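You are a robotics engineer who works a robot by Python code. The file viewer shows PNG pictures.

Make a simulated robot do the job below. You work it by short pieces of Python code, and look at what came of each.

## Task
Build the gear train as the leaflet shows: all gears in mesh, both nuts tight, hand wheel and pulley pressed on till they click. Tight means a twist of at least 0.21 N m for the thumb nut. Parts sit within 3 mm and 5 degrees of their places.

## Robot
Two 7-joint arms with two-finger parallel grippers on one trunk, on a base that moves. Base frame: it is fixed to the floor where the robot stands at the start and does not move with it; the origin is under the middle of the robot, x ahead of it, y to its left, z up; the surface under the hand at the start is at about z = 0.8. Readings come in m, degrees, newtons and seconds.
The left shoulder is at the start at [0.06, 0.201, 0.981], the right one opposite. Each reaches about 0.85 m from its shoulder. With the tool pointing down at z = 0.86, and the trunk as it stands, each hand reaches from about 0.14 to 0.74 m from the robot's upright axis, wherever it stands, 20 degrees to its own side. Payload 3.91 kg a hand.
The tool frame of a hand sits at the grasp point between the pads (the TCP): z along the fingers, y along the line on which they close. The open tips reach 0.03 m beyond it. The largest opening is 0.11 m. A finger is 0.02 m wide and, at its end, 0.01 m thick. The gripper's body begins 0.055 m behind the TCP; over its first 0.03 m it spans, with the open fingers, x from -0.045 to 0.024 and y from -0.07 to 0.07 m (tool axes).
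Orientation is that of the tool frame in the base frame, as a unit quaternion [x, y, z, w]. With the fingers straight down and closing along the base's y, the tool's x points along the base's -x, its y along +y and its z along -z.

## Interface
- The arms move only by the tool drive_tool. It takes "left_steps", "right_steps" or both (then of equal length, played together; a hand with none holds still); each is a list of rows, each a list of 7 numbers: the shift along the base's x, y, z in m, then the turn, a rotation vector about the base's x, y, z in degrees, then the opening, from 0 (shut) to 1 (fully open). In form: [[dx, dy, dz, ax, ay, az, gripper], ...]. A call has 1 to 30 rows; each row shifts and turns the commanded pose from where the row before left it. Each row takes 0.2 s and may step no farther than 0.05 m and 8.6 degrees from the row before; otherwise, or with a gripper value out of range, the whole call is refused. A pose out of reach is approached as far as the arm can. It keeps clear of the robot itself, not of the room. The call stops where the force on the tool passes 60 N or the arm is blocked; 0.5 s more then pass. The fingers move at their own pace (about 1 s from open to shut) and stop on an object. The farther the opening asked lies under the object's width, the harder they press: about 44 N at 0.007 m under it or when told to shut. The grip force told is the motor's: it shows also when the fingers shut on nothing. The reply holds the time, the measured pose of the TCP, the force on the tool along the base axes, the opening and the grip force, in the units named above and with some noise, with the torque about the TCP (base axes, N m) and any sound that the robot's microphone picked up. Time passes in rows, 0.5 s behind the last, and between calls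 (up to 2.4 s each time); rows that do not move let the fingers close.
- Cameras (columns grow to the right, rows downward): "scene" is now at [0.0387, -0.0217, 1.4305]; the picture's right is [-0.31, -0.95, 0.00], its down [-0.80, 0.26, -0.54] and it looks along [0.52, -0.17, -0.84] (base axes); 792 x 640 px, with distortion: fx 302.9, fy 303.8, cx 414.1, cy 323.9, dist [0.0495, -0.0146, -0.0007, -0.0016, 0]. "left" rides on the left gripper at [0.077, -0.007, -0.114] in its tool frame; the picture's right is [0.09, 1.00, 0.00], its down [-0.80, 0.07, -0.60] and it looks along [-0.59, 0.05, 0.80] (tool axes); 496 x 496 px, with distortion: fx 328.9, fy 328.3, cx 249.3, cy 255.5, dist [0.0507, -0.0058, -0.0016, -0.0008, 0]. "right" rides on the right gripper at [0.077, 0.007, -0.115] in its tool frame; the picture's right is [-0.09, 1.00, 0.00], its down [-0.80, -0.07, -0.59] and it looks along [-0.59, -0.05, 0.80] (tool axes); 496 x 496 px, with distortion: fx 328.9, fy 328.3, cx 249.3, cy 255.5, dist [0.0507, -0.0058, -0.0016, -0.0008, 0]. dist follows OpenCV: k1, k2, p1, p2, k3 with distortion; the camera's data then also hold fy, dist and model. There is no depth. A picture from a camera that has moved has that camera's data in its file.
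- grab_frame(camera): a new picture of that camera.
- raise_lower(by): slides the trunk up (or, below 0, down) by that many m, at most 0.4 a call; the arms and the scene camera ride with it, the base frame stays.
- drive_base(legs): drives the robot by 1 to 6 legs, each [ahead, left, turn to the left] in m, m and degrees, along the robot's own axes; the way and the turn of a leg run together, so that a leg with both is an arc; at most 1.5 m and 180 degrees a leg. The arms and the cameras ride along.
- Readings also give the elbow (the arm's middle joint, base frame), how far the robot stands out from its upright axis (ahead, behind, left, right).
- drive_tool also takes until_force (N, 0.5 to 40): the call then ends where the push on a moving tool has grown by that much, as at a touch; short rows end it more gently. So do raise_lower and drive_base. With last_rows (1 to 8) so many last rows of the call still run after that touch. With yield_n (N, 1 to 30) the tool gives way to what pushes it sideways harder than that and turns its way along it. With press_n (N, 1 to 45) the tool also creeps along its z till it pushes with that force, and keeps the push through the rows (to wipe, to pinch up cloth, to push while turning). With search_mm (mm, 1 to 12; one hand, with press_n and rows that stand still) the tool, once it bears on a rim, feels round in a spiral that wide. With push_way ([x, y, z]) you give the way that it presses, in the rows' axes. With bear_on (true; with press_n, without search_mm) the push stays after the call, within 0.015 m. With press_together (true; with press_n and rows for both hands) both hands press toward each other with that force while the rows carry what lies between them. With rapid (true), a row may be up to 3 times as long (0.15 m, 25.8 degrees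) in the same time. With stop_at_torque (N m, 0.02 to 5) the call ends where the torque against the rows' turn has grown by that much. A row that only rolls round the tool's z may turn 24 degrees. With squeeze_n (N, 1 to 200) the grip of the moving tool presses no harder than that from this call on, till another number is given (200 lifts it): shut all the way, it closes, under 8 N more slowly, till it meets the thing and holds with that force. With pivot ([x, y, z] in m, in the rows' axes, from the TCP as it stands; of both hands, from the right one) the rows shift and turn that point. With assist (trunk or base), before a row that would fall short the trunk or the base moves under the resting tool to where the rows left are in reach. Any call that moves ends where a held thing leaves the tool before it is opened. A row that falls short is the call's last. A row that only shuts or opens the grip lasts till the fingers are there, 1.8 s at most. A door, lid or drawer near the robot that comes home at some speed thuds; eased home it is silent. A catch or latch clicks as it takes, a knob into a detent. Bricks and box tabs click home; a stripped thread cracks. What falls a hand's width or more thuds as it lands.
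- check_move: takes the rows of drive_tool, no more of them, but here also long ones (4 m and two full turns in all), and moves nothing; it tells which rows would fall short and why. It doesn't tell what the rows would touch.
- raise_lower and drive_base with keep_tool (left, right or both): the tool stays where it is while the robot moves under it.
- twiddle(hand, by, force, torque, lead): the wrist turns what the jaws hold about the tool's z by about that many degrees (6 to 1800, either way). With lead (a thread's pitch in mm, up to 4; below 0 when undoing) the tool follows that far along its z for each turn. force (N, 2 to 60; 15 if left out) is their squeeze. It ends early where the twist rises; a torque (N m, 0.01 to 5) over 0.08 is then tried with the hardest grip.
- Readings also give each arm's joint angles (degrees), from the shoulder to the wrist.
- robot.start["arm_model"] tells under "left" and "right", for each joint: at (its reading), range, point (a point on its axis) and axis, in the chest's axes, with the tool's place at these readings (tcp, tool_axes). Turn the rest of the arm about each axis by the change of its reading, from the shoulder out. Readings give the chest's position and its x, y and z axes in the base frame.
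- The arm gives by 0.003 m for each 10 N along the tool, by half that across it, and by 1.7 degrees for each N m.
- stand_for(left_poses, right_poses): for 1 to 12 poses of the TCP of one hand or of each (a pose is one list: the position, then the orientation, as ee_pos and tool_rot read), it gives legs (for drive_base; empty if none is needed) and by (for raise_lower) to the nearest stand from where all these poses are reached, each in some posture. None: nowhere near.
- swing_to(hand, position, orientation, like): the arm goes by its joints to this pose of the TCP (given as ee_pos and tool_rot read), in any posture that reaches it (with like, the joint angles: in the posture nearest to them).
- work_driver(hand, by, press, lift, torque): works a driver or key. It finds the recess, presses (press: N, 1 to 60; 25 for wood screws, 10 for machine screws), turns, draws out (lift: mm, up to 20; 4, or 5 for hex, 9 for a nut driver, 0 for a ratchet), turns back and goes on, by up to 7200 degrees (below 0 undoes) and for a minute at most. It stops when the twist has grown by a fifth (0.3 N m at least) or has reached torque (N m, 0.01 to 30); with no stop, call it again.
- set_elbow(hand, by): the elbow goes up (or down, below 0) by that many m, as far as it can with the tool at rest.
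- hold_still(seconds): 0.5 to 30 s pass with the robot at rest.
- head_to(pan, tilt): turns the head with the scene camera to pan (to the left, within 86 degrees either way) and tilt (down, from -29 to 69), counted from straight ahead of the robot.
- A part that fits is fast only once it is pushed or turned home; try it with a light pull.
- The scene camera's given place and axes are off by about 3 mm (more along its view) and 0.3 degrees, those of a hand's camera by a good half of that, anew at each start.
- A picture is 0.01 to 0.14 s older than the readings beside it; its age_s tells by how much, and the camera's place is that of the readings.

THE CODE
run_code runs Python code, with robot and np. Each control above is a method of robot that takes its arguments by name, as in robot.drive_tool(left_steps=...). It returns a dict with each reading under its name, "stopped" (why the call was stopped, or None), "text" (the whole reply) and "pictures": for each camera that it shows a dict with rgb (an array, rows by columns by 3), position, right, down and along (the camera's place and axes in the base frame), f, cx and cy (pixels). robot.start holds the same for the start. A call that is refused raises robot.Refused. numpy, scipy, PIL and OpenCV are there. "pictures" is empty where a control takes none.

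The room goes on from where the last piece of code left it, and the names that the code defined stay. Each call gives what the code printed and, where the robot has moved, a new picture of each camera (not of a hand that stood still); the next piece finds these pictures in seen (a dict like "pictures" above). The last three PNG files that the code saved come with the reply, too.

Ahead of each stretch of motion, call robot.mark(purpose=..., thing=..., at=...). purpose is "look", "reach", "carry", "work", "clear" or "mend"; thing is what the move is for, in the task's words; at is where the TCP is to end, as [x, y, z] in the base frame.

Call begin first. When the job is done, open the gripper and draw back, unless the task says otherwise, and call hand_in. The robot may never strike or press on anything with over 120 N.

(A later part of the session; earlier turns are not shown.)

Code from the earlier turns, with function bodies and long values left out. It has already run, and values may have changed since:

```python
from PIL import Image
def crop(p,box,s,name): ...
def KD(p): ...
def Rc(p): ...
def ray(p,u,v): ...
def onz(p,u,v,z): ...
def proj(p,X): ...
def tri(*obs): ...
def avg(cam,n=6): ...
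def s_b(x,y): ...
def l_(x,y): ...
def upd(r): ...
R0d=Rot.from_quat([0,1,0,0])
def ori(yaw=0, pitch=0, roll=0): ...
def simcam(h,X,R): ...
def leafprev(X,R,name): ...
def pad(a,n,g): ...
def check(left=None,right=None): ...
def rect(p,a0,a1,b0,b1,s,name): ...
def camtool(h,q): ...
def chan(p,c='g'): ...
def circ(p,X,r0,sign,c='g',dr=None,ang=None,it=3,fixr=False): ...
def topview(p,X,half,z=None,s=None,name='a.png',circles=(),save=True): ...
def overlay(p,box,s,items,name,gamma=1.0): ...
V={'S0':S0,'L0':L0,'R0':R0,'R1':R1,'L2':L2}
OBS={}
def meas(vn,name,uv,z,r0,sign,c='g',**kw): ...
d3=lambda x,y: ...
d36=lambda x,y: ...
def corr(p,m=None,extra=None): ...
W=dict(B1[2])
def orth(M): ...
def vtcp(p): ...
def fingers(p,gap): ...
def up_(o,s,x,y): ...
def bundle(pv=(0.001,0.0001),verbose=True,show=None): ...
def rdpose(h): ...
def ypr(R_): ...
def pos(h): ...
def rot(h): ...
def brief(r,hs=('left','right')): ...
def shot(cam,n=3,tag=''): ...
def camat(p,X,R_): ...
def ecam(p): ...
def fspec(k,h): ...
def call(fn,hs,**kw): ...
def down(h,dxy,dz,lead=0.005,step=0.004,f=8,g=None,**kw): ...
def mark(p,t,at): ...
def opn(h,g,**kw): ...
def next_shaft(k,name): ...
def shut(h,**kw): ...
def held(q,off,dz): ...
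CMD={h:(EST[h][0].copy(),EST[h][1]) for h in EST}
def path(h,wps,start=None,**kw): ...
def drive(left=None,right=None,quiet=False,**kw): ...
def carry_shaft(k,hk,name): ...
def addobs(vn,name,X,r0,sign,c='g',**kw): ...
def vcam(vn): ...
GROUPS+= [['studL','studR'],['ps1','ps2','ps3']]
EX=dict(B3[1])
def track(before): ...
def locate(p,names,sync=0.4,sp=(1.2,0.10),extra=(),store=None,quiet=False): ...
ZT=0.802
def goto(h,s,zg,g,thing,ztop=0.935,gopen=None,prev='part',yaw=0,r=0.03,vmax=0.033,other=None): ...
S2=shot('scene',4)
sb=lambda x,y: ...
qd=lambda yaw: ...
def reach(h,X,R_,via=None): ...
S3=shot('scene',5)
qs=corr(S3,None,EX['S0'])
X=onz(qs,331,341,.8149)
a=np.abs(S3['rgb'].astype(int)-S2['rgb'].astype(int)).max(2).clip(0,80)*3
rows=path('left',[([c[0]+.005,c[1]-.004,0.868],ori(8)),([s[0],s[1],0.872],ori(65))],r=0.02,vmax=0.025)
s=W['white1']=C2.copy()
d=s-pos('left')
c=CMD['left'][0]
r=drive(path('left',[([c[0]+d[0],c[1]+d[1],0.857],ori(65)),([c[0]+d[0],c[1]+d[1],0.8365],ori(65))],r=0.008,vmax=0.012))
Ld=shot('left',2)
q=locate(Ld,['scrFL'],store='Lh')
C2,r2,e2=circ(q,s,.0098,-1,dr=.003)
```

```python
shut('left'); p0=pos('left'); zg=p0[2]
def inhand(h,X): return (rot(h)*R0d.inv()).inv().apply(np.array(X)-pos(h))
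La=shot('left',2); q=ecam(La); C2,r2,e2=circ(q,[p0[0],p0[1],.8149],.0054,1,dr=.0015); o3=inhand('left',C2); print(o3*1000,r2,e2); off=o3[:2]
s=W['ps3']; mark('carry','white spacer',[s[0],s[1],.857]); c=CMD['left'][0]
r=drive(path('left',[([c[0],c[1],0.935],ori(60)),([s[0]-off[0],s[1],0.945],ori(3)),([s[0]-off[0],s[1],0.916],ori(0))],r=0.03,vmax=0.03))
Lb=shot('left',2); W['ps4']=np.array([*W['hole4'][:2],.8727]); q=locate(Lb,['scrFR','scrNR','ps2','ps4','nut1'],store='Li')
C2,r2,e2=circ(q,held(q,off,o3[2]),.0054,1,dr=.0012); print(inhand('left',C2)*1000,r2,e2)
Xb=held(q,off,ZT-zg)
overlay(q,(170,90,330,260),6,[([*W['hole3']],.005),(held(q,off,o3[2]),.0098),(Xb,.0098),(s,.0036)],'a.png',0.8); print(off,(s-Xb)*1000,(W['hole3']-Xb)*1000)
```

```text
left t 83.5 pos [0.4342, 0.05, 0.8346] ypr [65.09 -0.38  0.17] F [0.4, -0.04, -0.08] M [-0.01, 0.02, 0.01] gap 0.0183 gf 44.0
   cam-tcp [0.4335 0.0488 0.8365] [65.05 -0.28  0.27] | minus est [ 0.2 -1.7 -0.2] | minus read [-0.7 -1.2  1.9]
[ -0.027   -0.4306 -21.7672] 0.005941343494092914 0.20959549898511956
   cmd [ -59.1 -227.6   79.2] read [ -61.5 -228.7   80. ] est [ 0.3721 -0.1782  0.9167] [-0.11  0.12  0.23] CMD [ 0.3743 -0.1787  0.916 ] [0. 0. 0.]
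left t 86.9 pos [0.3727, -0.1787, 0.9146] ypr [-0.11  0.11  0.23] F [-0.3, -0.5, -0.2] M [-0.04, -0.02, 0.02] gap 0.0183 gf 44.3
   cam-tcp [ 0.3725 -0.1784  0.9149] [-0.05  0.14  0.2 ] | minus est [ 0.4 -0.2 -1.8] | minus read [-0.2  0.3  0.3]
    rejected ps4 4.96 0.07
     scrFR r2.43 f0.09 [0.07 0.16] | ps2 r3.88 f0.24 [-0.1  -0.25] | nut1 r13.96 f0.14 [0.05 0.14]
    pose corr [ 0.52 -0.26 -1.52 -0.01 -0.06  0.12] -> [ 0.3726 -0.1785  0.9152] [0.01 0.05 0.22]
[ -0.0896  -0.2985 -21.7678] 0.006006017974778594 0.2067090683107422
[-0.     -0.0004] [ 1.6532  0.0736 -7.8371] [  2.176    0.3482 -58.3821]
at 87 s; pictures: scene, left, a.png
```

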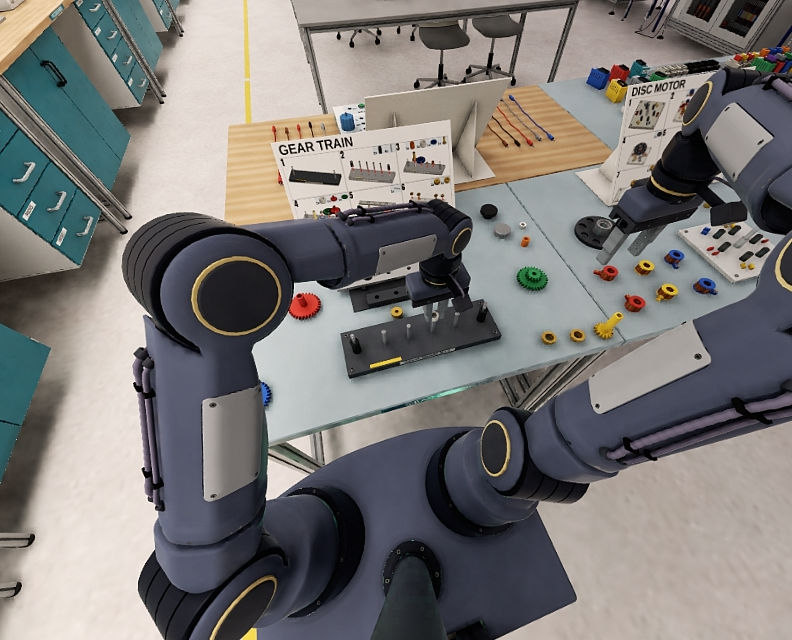

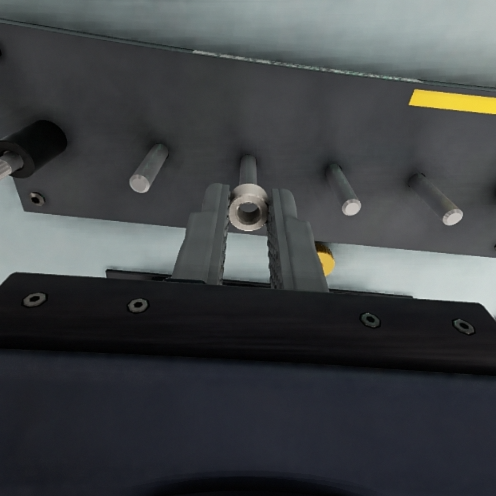

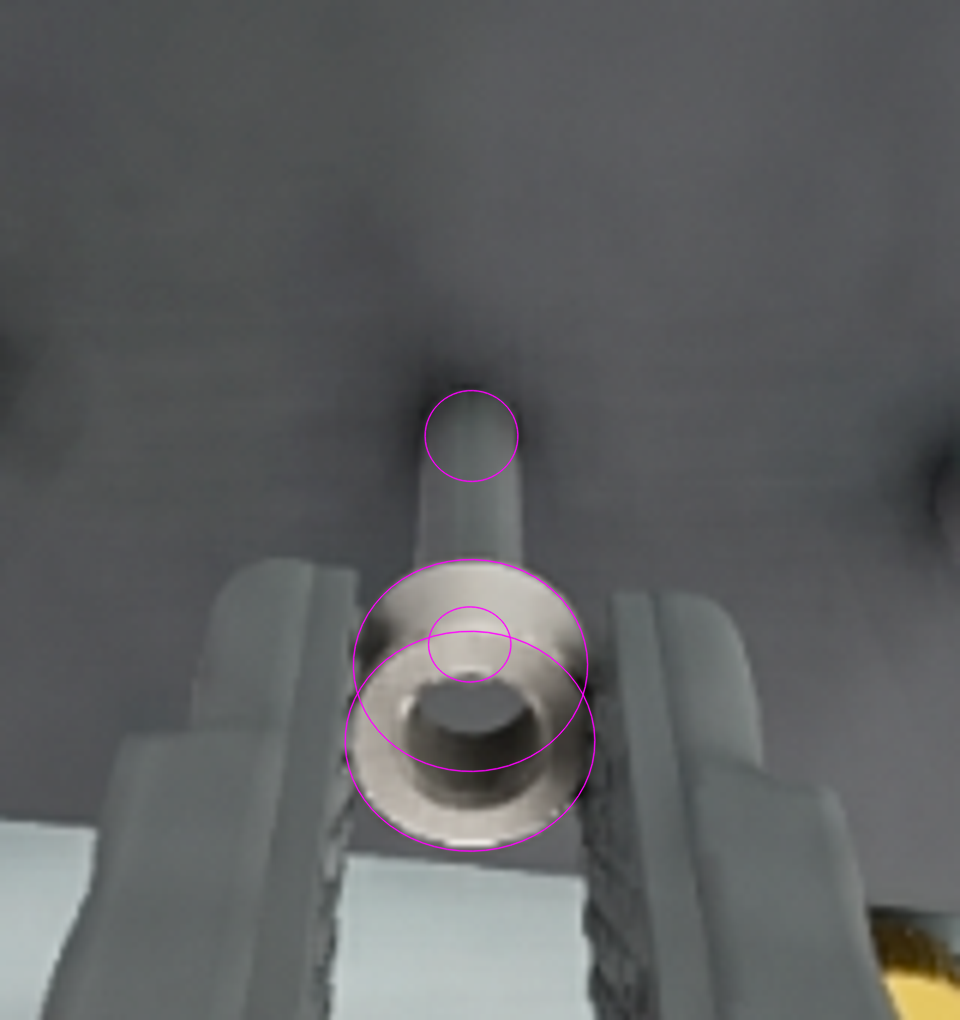

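```python
r=down('left',[.0019,.0002],0.066,lead=0.005,step=0.005,f=8)
```

```text
cmd [  1.9   0.2 -66. ] read [  3.   -0.3 -61.7] est [ 0.3754 -0.1786  0.8544] [0.05 0.09 0.23] CMD [ 0.3755 -0.1784  0.8544] [0.   0.01 0.04]
STOPPED: stopped in row 15 (left hand): the force on the tool changed by as much as was asked; the commanded pose now lies on the row's line, as far along as the tool got
left t 90.6 pos [0.3757, -0.179, 0.8529] ypr [0.   0.11 0.23] F [-0.8, -0.9, -0.1] M [-0.05, 0.07, -0.01] gap 0.0183 gf 44.4
  | stopped in row 15 (left hand): the force on the tool changed by as much as was asked; the commanded pose now lies on the row's line, as far along as the tool got
at 91 s; pictures: scene, left
```

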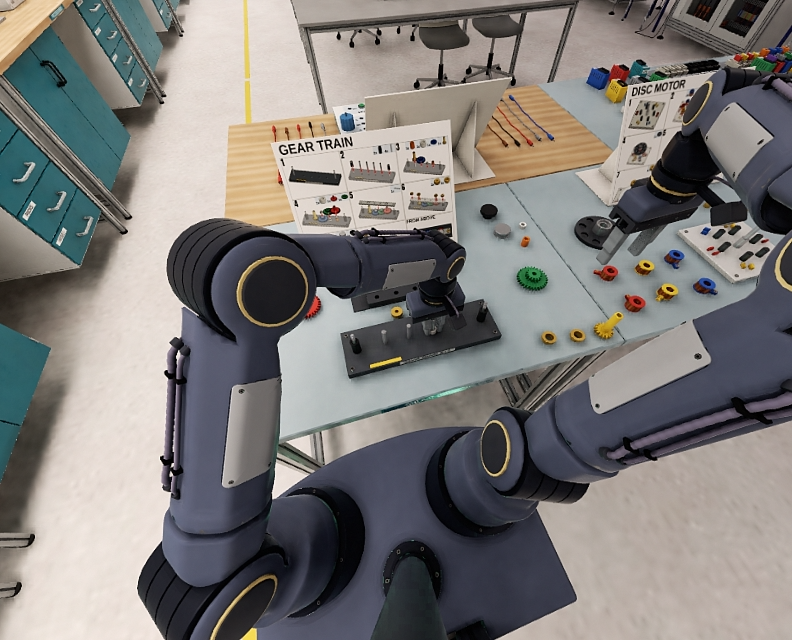

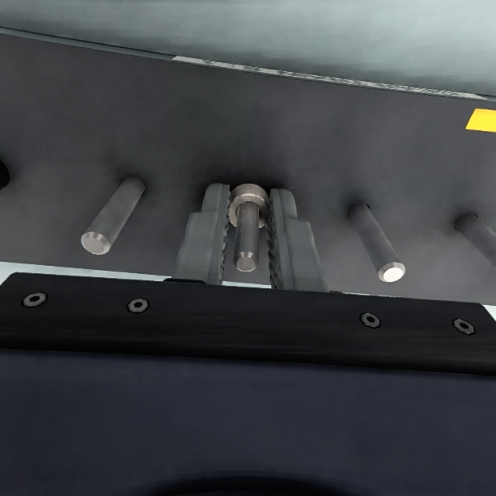

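```python
s=W['blue']; r=goto('left',s,0.875,0.53,'blue gear',ztop=0.935,gopen=0.28,prev='white spacer',vmax=0.036)
Ld=shot('left',3); q=ecam(Ld)
C2,r2,e2=circ(q,s,.0058,1,'b',dr=.003); print(C2,r2,e2,(C2-pos('left'))*1000)
overlay(q,(130,90,370,290),5,[(C2,r2),(C2,.0156),(C2,.0212),([C2[0],C2[1],.8145],.04),([C2[0],C2[1],.8145],.034)],'a.png',1.0)
topview(q,C2,.045,name='b.png');
```

```text
cmd [-31.  410.   20.6] read [-29.6 412.4  19.1] est [0.3448 0.233  0.8752] [-0.11  0.22  0.11] CMD [0.3445 0.2316 0.875 ] [-0.  0. -0.]
left t 95.5 pos [0.3453, 0.2325, 0.8732] ypr [-0.11  0.23  0.11] F [0.1, 0.1, 0.3] M [-0.01, 0.01, 0.03] gap 0.0582 gf 0.0
   cam-tcp [0.3442 0.2322 0.8758] [0.08 0.22 0.03] | minus est [-0.7 -0.8  0.6] | minus read [-1.1 -0.3  2.6]
[0.3433 0.2332 0.8286] 0.005077444249694412 0.0730664106202241 [ -1.5414   0.2677 -46.5436]
at 96 s; pictures: scene, left, a.png, b.png
```

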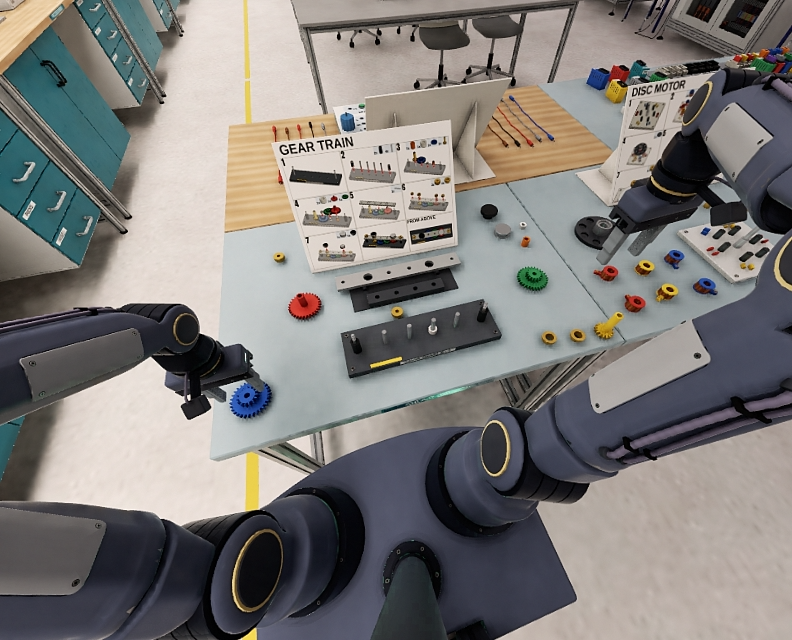

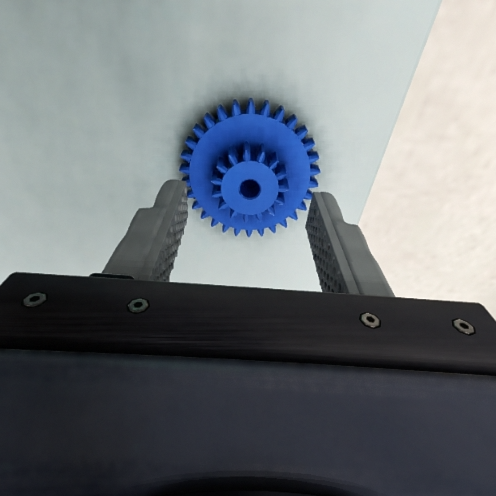

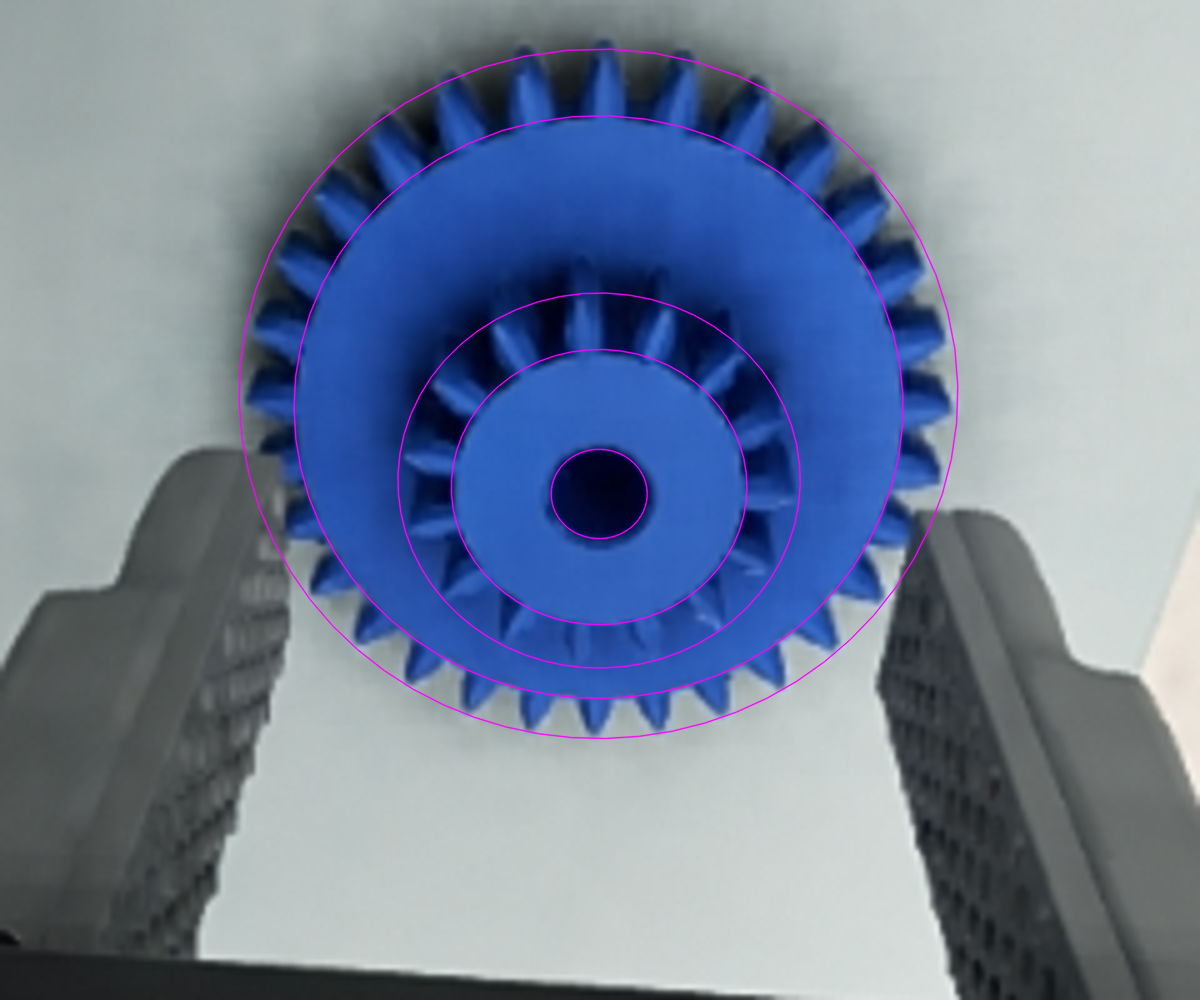

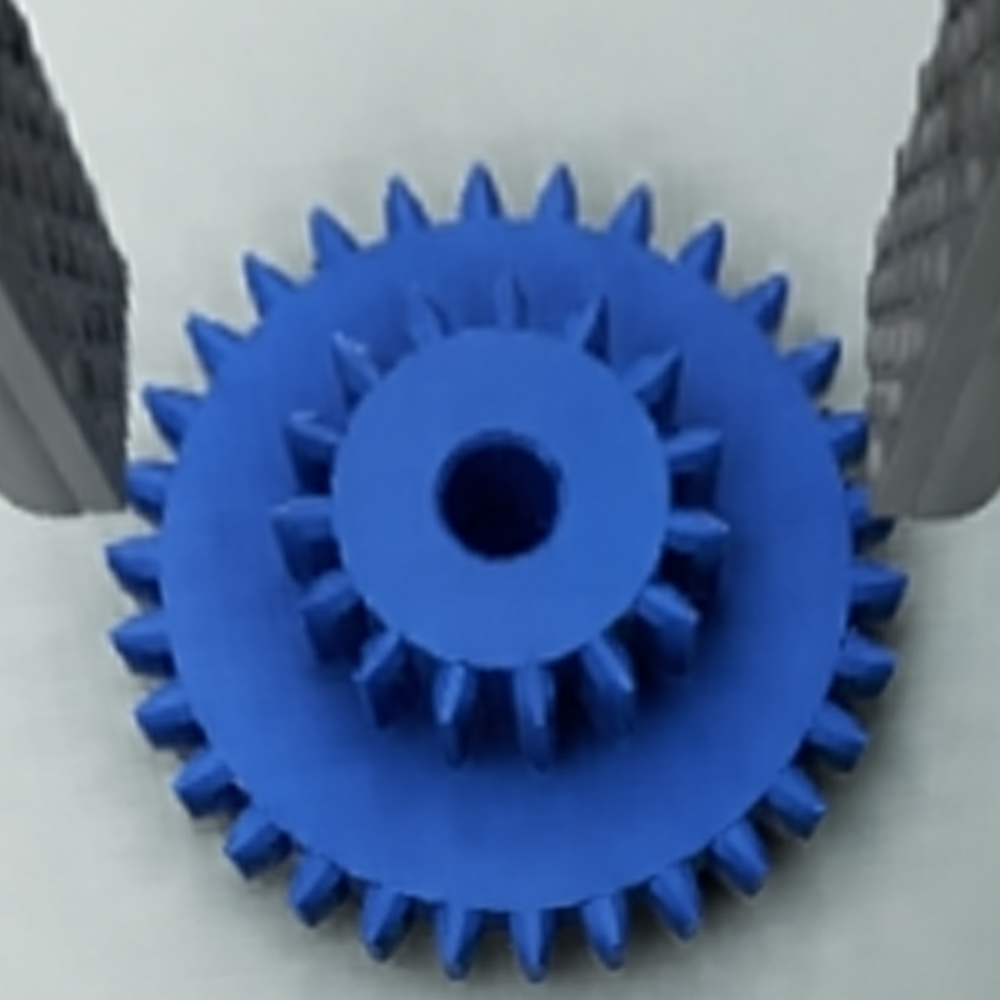

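```python
Cr,rr,er=circ(q,C2,.0154,-1,'g',dr=.001); print(Cr,rr,er)
s=W['blue']=C2.copy(); d=s-pos('left'); c=CMD['left'][0]
r=drive(path('left',[([c[0]+d[0],c[1]+d[1],0.865],ori(4)),([c[0]+d[0],c[1]+d[1],0.8478],ori(4))],r=0.005,vmax=0.012))
shut('left'); p0=pos('left'); zg=p0[2]
La=shot('left',3); q=ecam(La)
C2,r2,e2=circ(q,[p0[0],p0[1],.8286],.0052,1,'b',dr=.002); o3=inhand('left',C2); print(o3*1000,r2,e2)
overlay(q,(130,90,370,290),5,[(C2,r2),(C2,.0154),([C2[0],C2[1],.8145],.04),([C2[0],C2[1],.8145],.0338)],'a.png',1.0);
```

```text
[0.3435 0.2333 0.8286] 0.01526903306314278 0.08147204347203987
   cmd [ -1.5   0.3 -27.2] read [ -1.6  -0.6 -24.8] est [0.3432 0.2324 0.8504] [3.9  0.23 0.01] CMD [0.343  0.2319 0.8478] [4. 0. 0.]
left t 96.8 pos [0.3437, 0.2319, 0.8484] ypr [3.9  0.23 0.01] F [0.1, 1.0, 0.7] M [-0.01, -0.02, -0.01] gap 0.0582 gf 0.0
left t 98.2 pos [0.3441, 0.2314, 0.8487] ypr [ 3.9  -0.11 -0.12] F [-0.08, 0.14, 0.0] M [0.02, 0.03, -0.01] gap 0.0404 gf 44.0
   cam-tcp [0.3436 0.2313 0.8493] [ 3.88 -0.12 -0.06] | minus est [-0.  -0.6 -1.5] | minus read [-0.5 -0.1  0.6]
[  0.4097  -0.4334 -22.1203] 0.005193826916360338 0.13115292833129288
at 98 s; pictures: scene, left, a.png
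```

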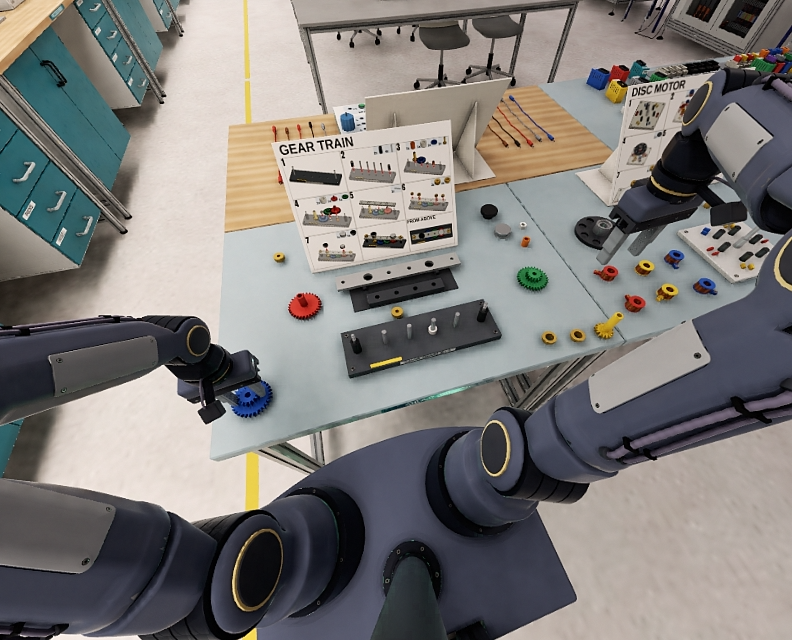

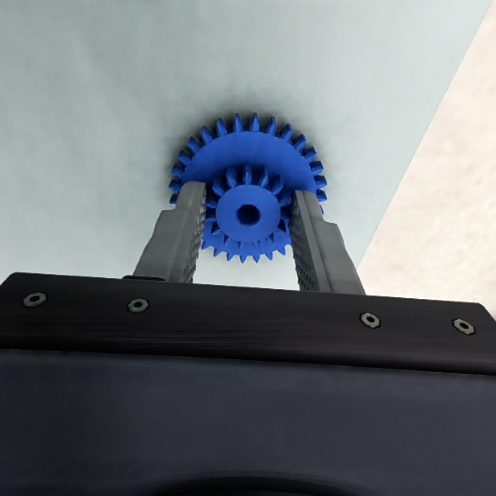

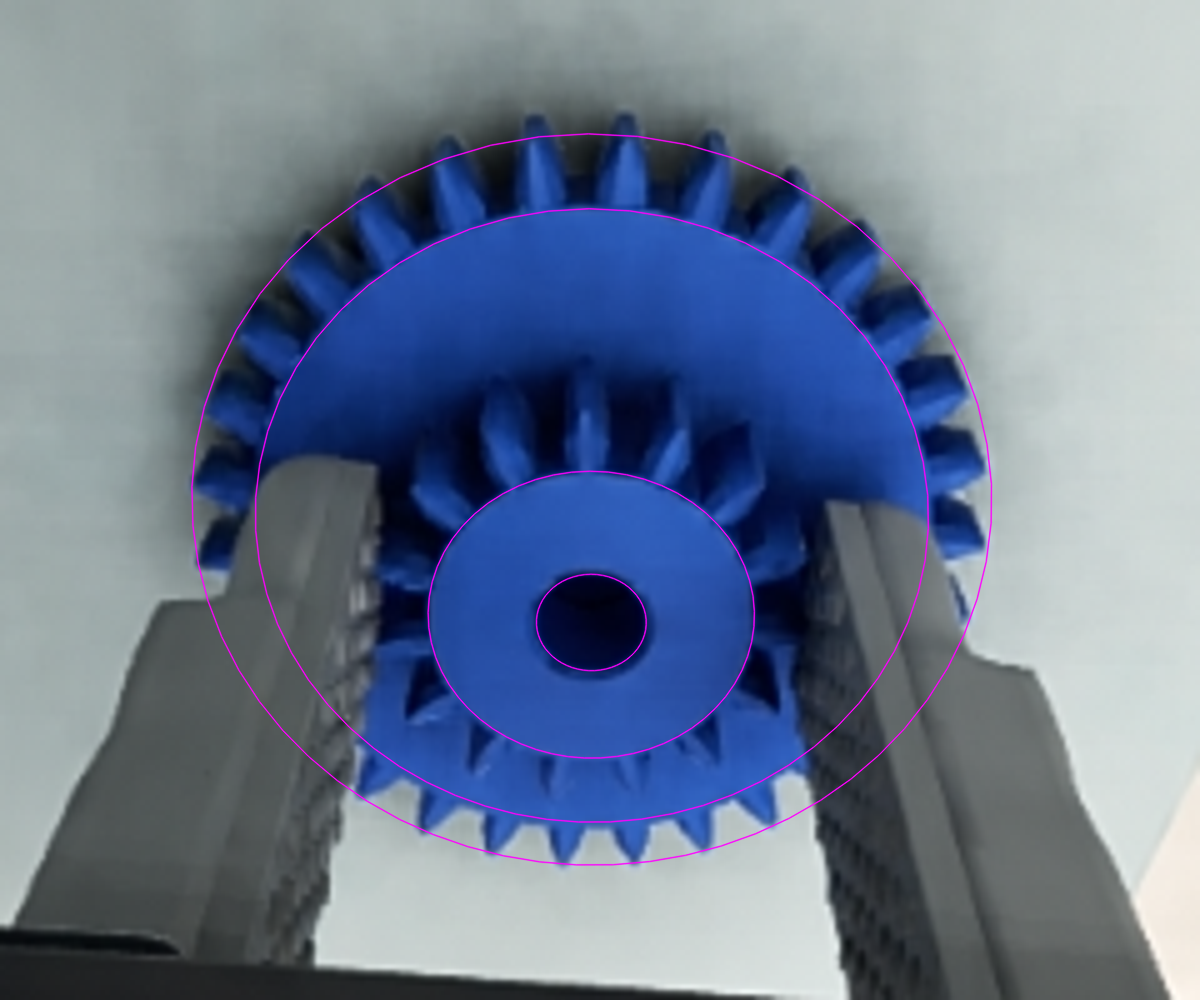

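```python
off=np.array([.0003,-.0004]); s=W['ps2']; mark('carry','blue gear',[s[0],s[1],.87]); c=CMD['left'][0]
r=drive(path('left',[([c[0],c[1],0.945],ori(4)),([s[0]-off[0],s[1]-off[1],0.96],ori(0)),([s[0]-off[0],s[1]-off[1],0.93],ori(0))],r=0.035,vmax=0.034))
Lb=shot('left',3); q=locate(Lb,['scrFL','scrNL','ps3','ps4','ps1'],store='Lj')
C2,r2,e2=circ(q,held(q,off,o3[2]),.0052,1,'b',dr=.0012); print(inhand('left',C2)*1000,r2,e2)
Xb=held(q,off,ZT-zg)
overlay(q,(0,0,496,300),3,[([*W['hole%d'%k]],.005) for k in(1,2,3,4)]+[(W['ps%d'%k],.0036) for k in(1,3,4)]+[(C2,.0153)],'a.png',0.7); print(off,(s-Xb)*1000,(W['hole2']-Xb)*1000)
```

```text
cmd [  33.2 -354.1   82.2] read [  32.4 -353.2   80.2] est [ 0.376  -0.1213  0.931 ] [ 0.23  0.11 -0.11] CMD [ 0.3762 -0.1222  0.93  ] [-0.  0.  0.]
left t 102.0 pos [0.3765, -0.1218, 0.9289] ypr [ 0.23  0.11 -0.11] F [0.7, 0.2, -0.8] M [0.0, 0.01, 0.01] gap 0.0404 gf 43.8
   cam-tcp [ 0.3773 -0.1233  0.9305] [ 0.24  0.26 -0.17] | minus est [ 1.2 -2.  -0.4] | minus read [ 0.8 -1.5  1.6]
    rejected ps3 4.95 0.05
    rejected ps4 4.95 0.08
     scrFL r2.41 f0.06 [ 0.04 -0.13] | scrNL r2.50 f0.06 [0.18 0.18] | ps1 r3.95 f0.23 [-0.25 -0.04]
    pose corr [ 0.5  -1.11  0.58  0.06  0.02 -0.02] -> [ 0.3765 -0.1224  0.9316] [ 0.21  0.13 -0.06]
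[  0.4126  -0.4551 -22.1201] 0.005163428630334458 0.08768866362627277
[ 0.0003 -0.0004] [ -0.2163   0.217  -10.2034] [ -0.1751   0.5157 -60.6975]
at 102 s; pictures: scene, left, a.png
```

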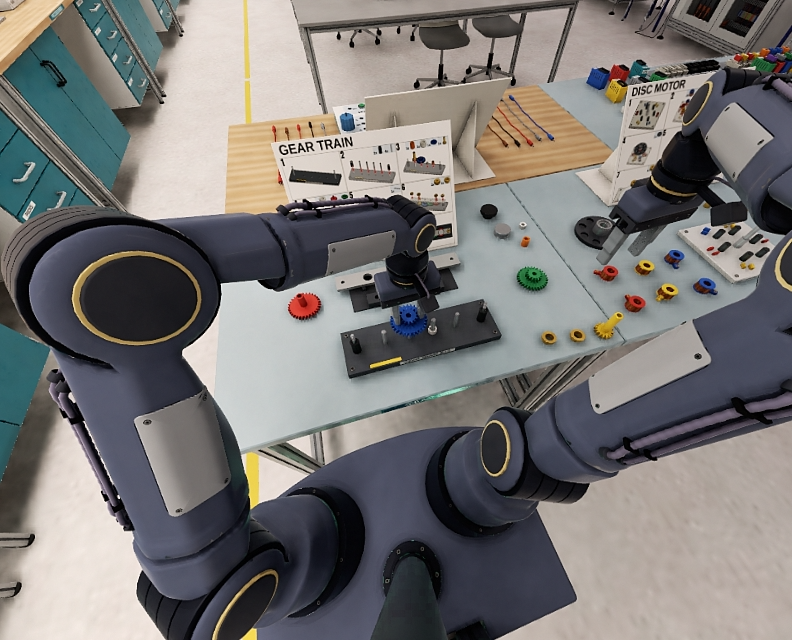

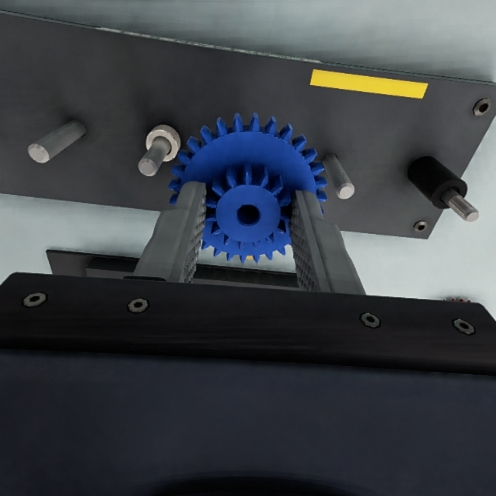

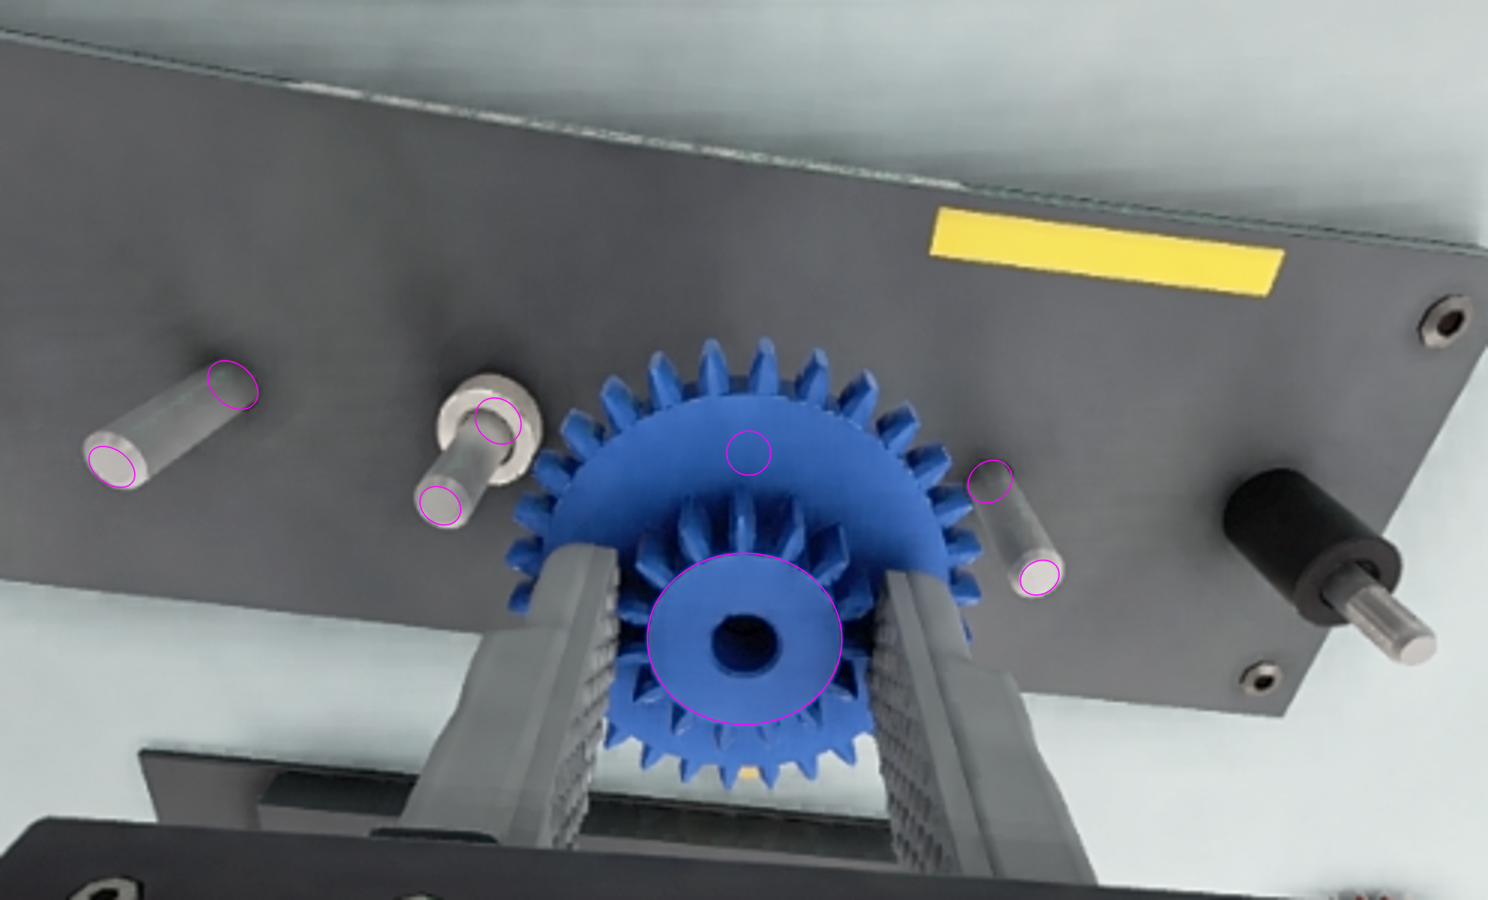

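```python
for k in(1,2,3,4): W['shp%d'%k]=np.array([*W['hole%d'%k][:2],.8711])
r=down('left',[-.0002,.0003],0.068,lead=0.005,step=0.005,f=8)
Lc=shot('left',3); q=locate(Lc,['shp1','shp3','shp4'],sync=0); V['Lk']=Lc
```

```text
cmd [ -0.2   0.3 -68. ] read [  0.9   0.1 -62.5] est [ 0.3771 -0.1216  0.8687] [ 0.22  0.12 -0.21] CMD [ 0.3761 -0.122   0.8687] [ 0.04  0.03 -0.01]
STOPPED: stopped in row 15 (left hand): the force on the tool changed by as much as was asked; the commanded pose now lies on the row's line, as far along as the tool got
left t 105.8 pos [0.3774, -0.1217, 0.8664] ypr [ 0.23  0.12 -0.23] F [-0.5, -0.5, 0.4] M [-0.05, 0.02, -0.03] gap 0.0404 gf 43.6
  | stopped in row 15 (left hand): the force on the tool changed by as much as was asked; the commanded pose now lies on the row's line, as far along as the tool got
   cam-tcp [ 0.3764 -0.1214  0.8697] [ 0.24  0.11 -0.05] | minus est [-0.7  0.2  0.9] | minus read [-1.   0.3  3.3]
     shp1 r4.98 f0.04 [ 0.05 -0.09] | shp3 r4.97 f0.08 [-0.03  0.1 ]
    pose corr [-0.25  0.57  1.21 -0.03  0.    0.05] -> [ 0.3769 -0.1211  0.8699] [ 0.27  0.12 -0.24]
at 106 s; pictures: scene, left
```

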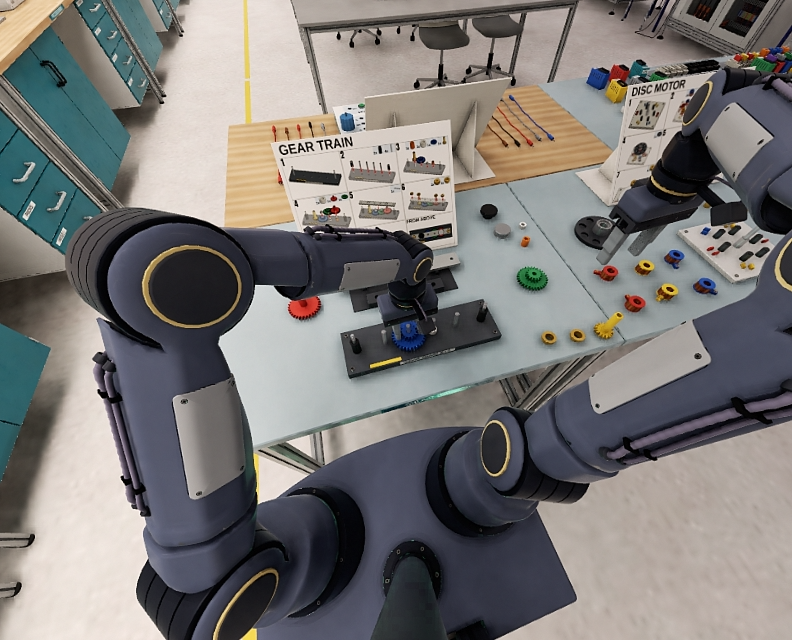

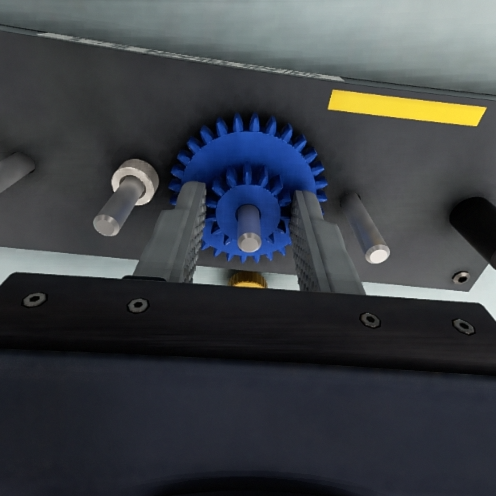

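```python
c=CMD['left'][0]; s=W['redtop']
mark('clear','blue gear',[s[0],s[1],.94]); opn('left',0.47,quiet=True)
r=drive(path('left',[([c[0],c[1],0.94],ori(0),0.47),([s[0],s[1],0.94],ori(0),0.3)],r=0.03,vmax=0.035))
Lr=shot('left',3); V['Lr']=Lr
W['pin']=np.array([.2588,-.564,.877]); s=W['pin']; CMD['right']=(pos('right'),ori(0))
mark('reach','yellow pinion',[s[0],s[1],.886])
rows=path('right',[([s[0],s[1],0.96],ori(0),0.32),([s[0],s[1],0.922],ori(0),0.32)],r=0.02,vmax=0.03)
check(None,rows); r=drive(right=rows)
Ra=shot('right',4); q=ecam(Ra)
C2,r2,e2=circ(q,s,.0052,1,'R',dr=.003); print(C2,r2,e2,(C2-pos('right'))*1000)
overlay(q,(130,70,370,270),5,[(C2,r2),(C2,.0085),([C2[0],C2[1],.814],.0153),([C2[0],C2[1],.814],.0085)],'a.png',1.0);
```

```text
cmd [174.1 220.   71.3] read [173.  218.6  72.1] est [0.5501 0.0974 0.9404] [0.01 0.   0.23] CMD [0.5502 0.098  0.94  ] [-0.  0.  0.]
left t 110.1 pos [0.5506, 0.0969, 0.938] ypr [0.   0.   0.23] F [0.6, -1.2, 0.7] M [0.0, 0.0, 0.01] gap 0.0384 gf 0.0
   cam-tcp [0.5507 0.0964 0.9387] [0.13 0.16 0.18] | minus est [ 0.6 -1.  -1.7] | minus read [ 0.1 -0.5  0.7]
8 rows: every row is in reach
   cmd [ -49.7  -65.9 -129. ] read [ -49.9  -67.8 -128.2] est [ 0.258  -0.5667  0.9234] [ 0.34 -0.1  -0.56] CMD [ 0.2588 -0.564   0.922 ] [0. 0. 0.]
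right t 112.7 pos [0.2579, -0.5679, 0.9226] ypr [ 0.34 -0.11 -0.57] F [1.0, 0.0, -0.8] M [-0.03, 0.05, -0.02] gap 0.0358 gf 0.1
   cam-tcp [ 0.2587 -0.5671  0.9226] [ 0.2  -0.08 -0.46] | minus est [ 0.7 -0.4 -0.9] | minus read [ 0.8  0.8 -0. ]
[ 0.2564 -0.5672  0.877 ] 0.005028318973024474 0.07436375829394724 [ -1.654   -0.4667 -46.4383]
at 113 s; pictures: scene, right, left, a.png
```

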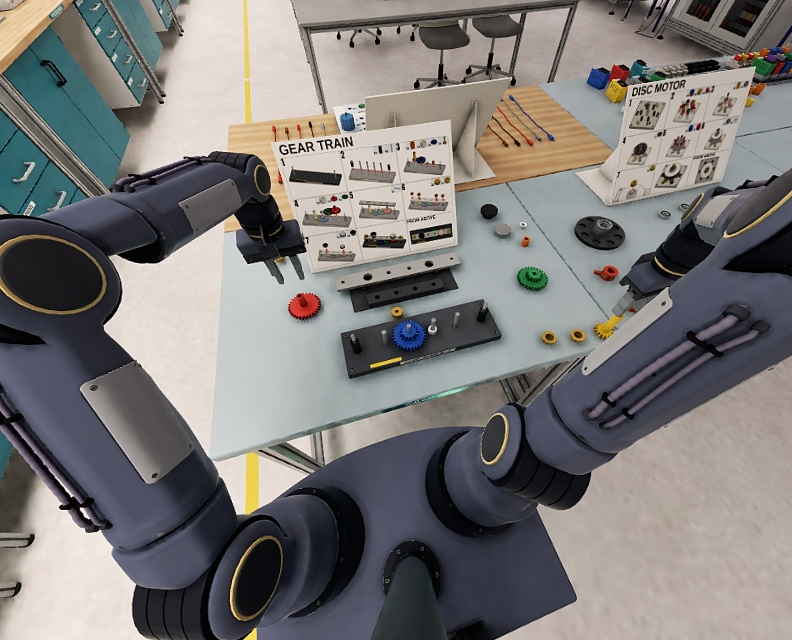

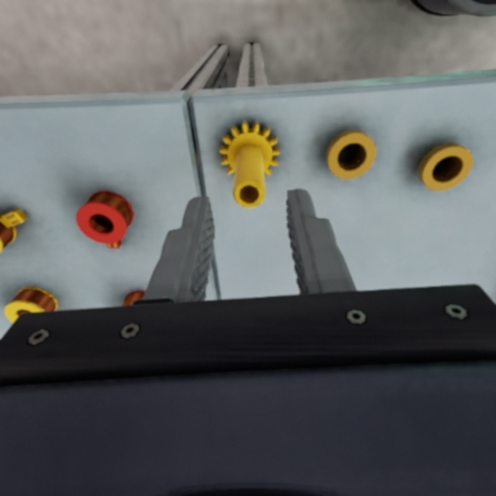

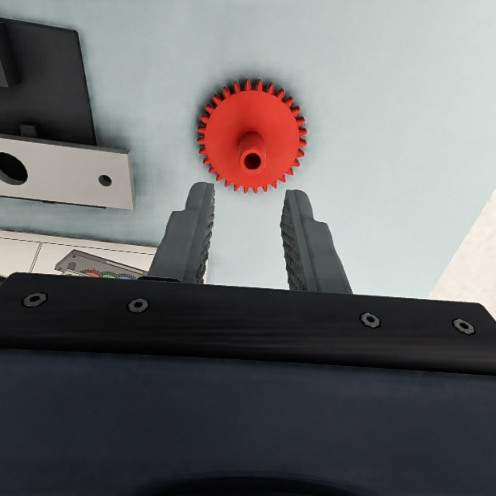

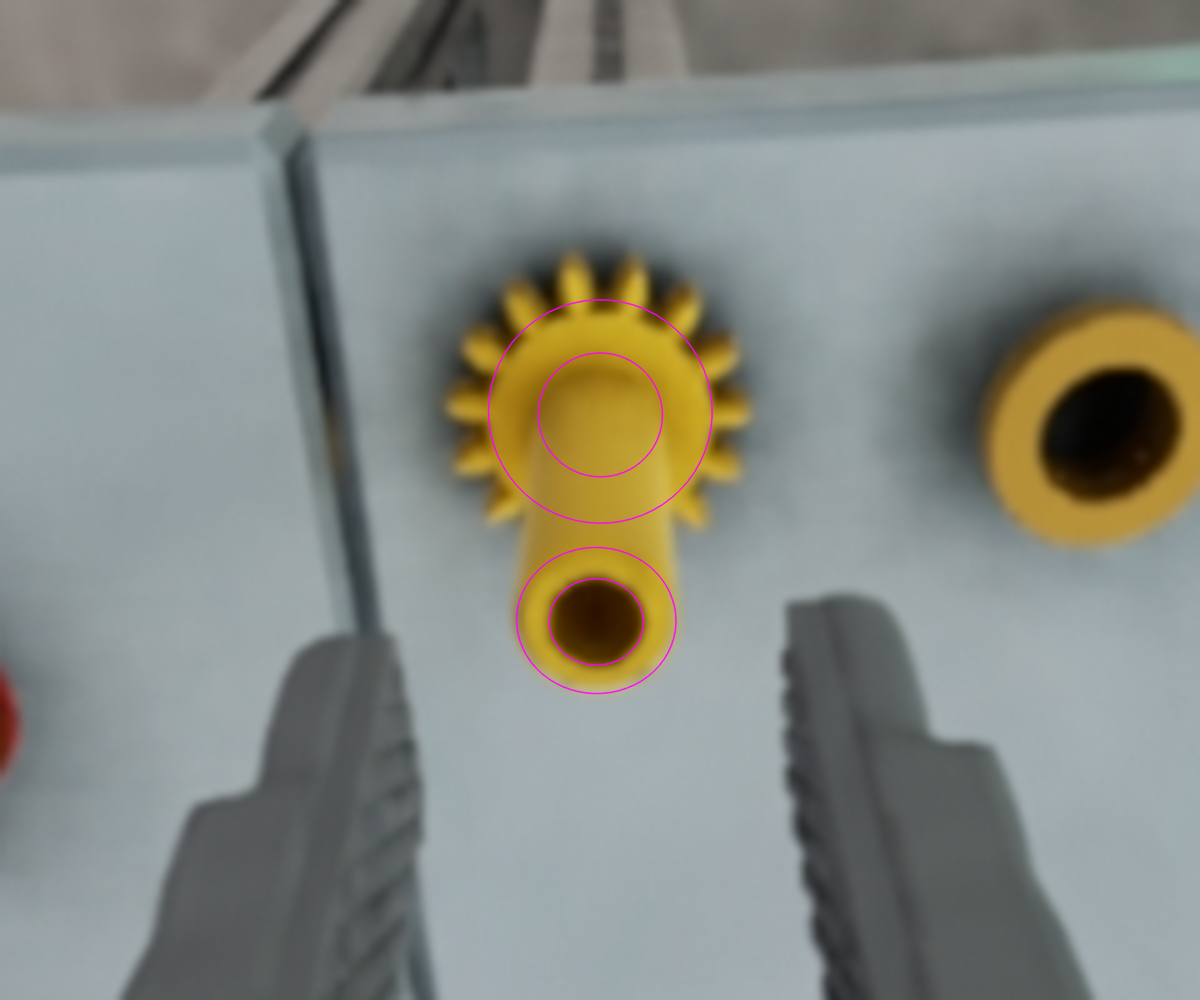

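```python
V['Ra']=Ra
W['bush1']=np.array([.2785,-.4312,.82]); W['bush2']=np.array([.2637,-.496,.82])
for vn in('R1','Ra'):
    for k in('bush1','bush2'):
        addobs(vn,k,W[k],.0165,-1,'y',dr=.004,it=5); q=vcam(vn); print('   inner',circ(q,W[k],.0093,1,'y',dr=.003,it=5))
    addobs(vn,'pin',[.2575,-.5655,.877],.0052,1,'R',dr=.003)
for k,xy in dict(bush1=(397,836),bush2=(540,825),pin=(743,727)).items():
    if k=='pin': OBS['S0',k]=sb(*xy)
    else: addobs('S0',k,W[k],.0093,1,'y',dr=.004,it=5)
addobs('Lr','redtop',W['redtop'],.0052,1,'R',dr=.002); addobs('Lr','brH0',[.5843,-.0074,.8248],.0044,1,dr=.002); addobs('L9','brH0',[.5843,-.0074,.8248],.0044,1,dr=.002)
addobs('L0','brH0',[.5843,-.0074,.8248],.0044,1,dr=.002); del OBS['L0','brH0']; del OBS['L9','brH0']
addobs('S0','brH0',[.5843,-.0074,.8248],.0044,1,dr=.002)
GROUPS[3].append('brH0'); GROUPS.append(['bush1','bush2'])
a=topview(vcam('Ra'),W['bush2'],.025,save=False,s=14000);b=topview(vcam('R1'),W['bush2'],.025,save=False,s=14000);Image.fromarray(np.hstack([a,b])).save('a.png')
```

```text
R1 bush1 [ 0.2787 -0.4317  0.82  ] 15.72 0.15
   inner (array([ 0.279 , -0.4313,  0.82  ]), np.float64(0.008819137660703797), 0.1846683521625716)
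R1 bush2 [ 0.2642 -0.4962  0.82  ] 15.67 0.08
   inner (array([ 0.2645, -0.4965,  0.82  ]), np.float64(0.008551002954666875), 0.1880143854811945)
R1 pin [ 0.2588 -0.564   0.877 ] 4.99 0.06
Ra bush1 [ 0.2768 -0.4354  0.82  ] 15.51 0.13
   inner (array([ 0.2773, -0.4346,  0.82  ]), np.float64(0.008757282350846628), 0.21903242902549583)
Ra bush2 [ 0.2623 -0.4997  0.82  ] 15.6 0.16
   inner (array([ 0.2627, -0.4995,  0.82  ]), np.float64(0.008839946185234456), 0.2659949929518887)
Ra pin [ 0.2564 -0.5672  0.877 ] 5.03 0.07
S0 bush1 [ 0.2779 -0.4311  0.82  ] 8.63 0.39
S0 bush2 [ 0.2638 -0.4962  0.82  ] 8.69 0.3
Lr redtop [0.55   0.0996 0.8511] 5.31 0.1
Lr brH0 [ 0.5842 -0.0058  0.8248] 4.53 0.07
L9 brH0 [ 0.5846 -0.0067  0.8248] 4.5 0.12
L0 brH0 [ 0.5844 -0.0082  0.8248] 4.97 0.11
S0 brH0 [ 0.5843 -0.007   0.8248] 4.51 0.23
at 113 s; pictures: a.png
```

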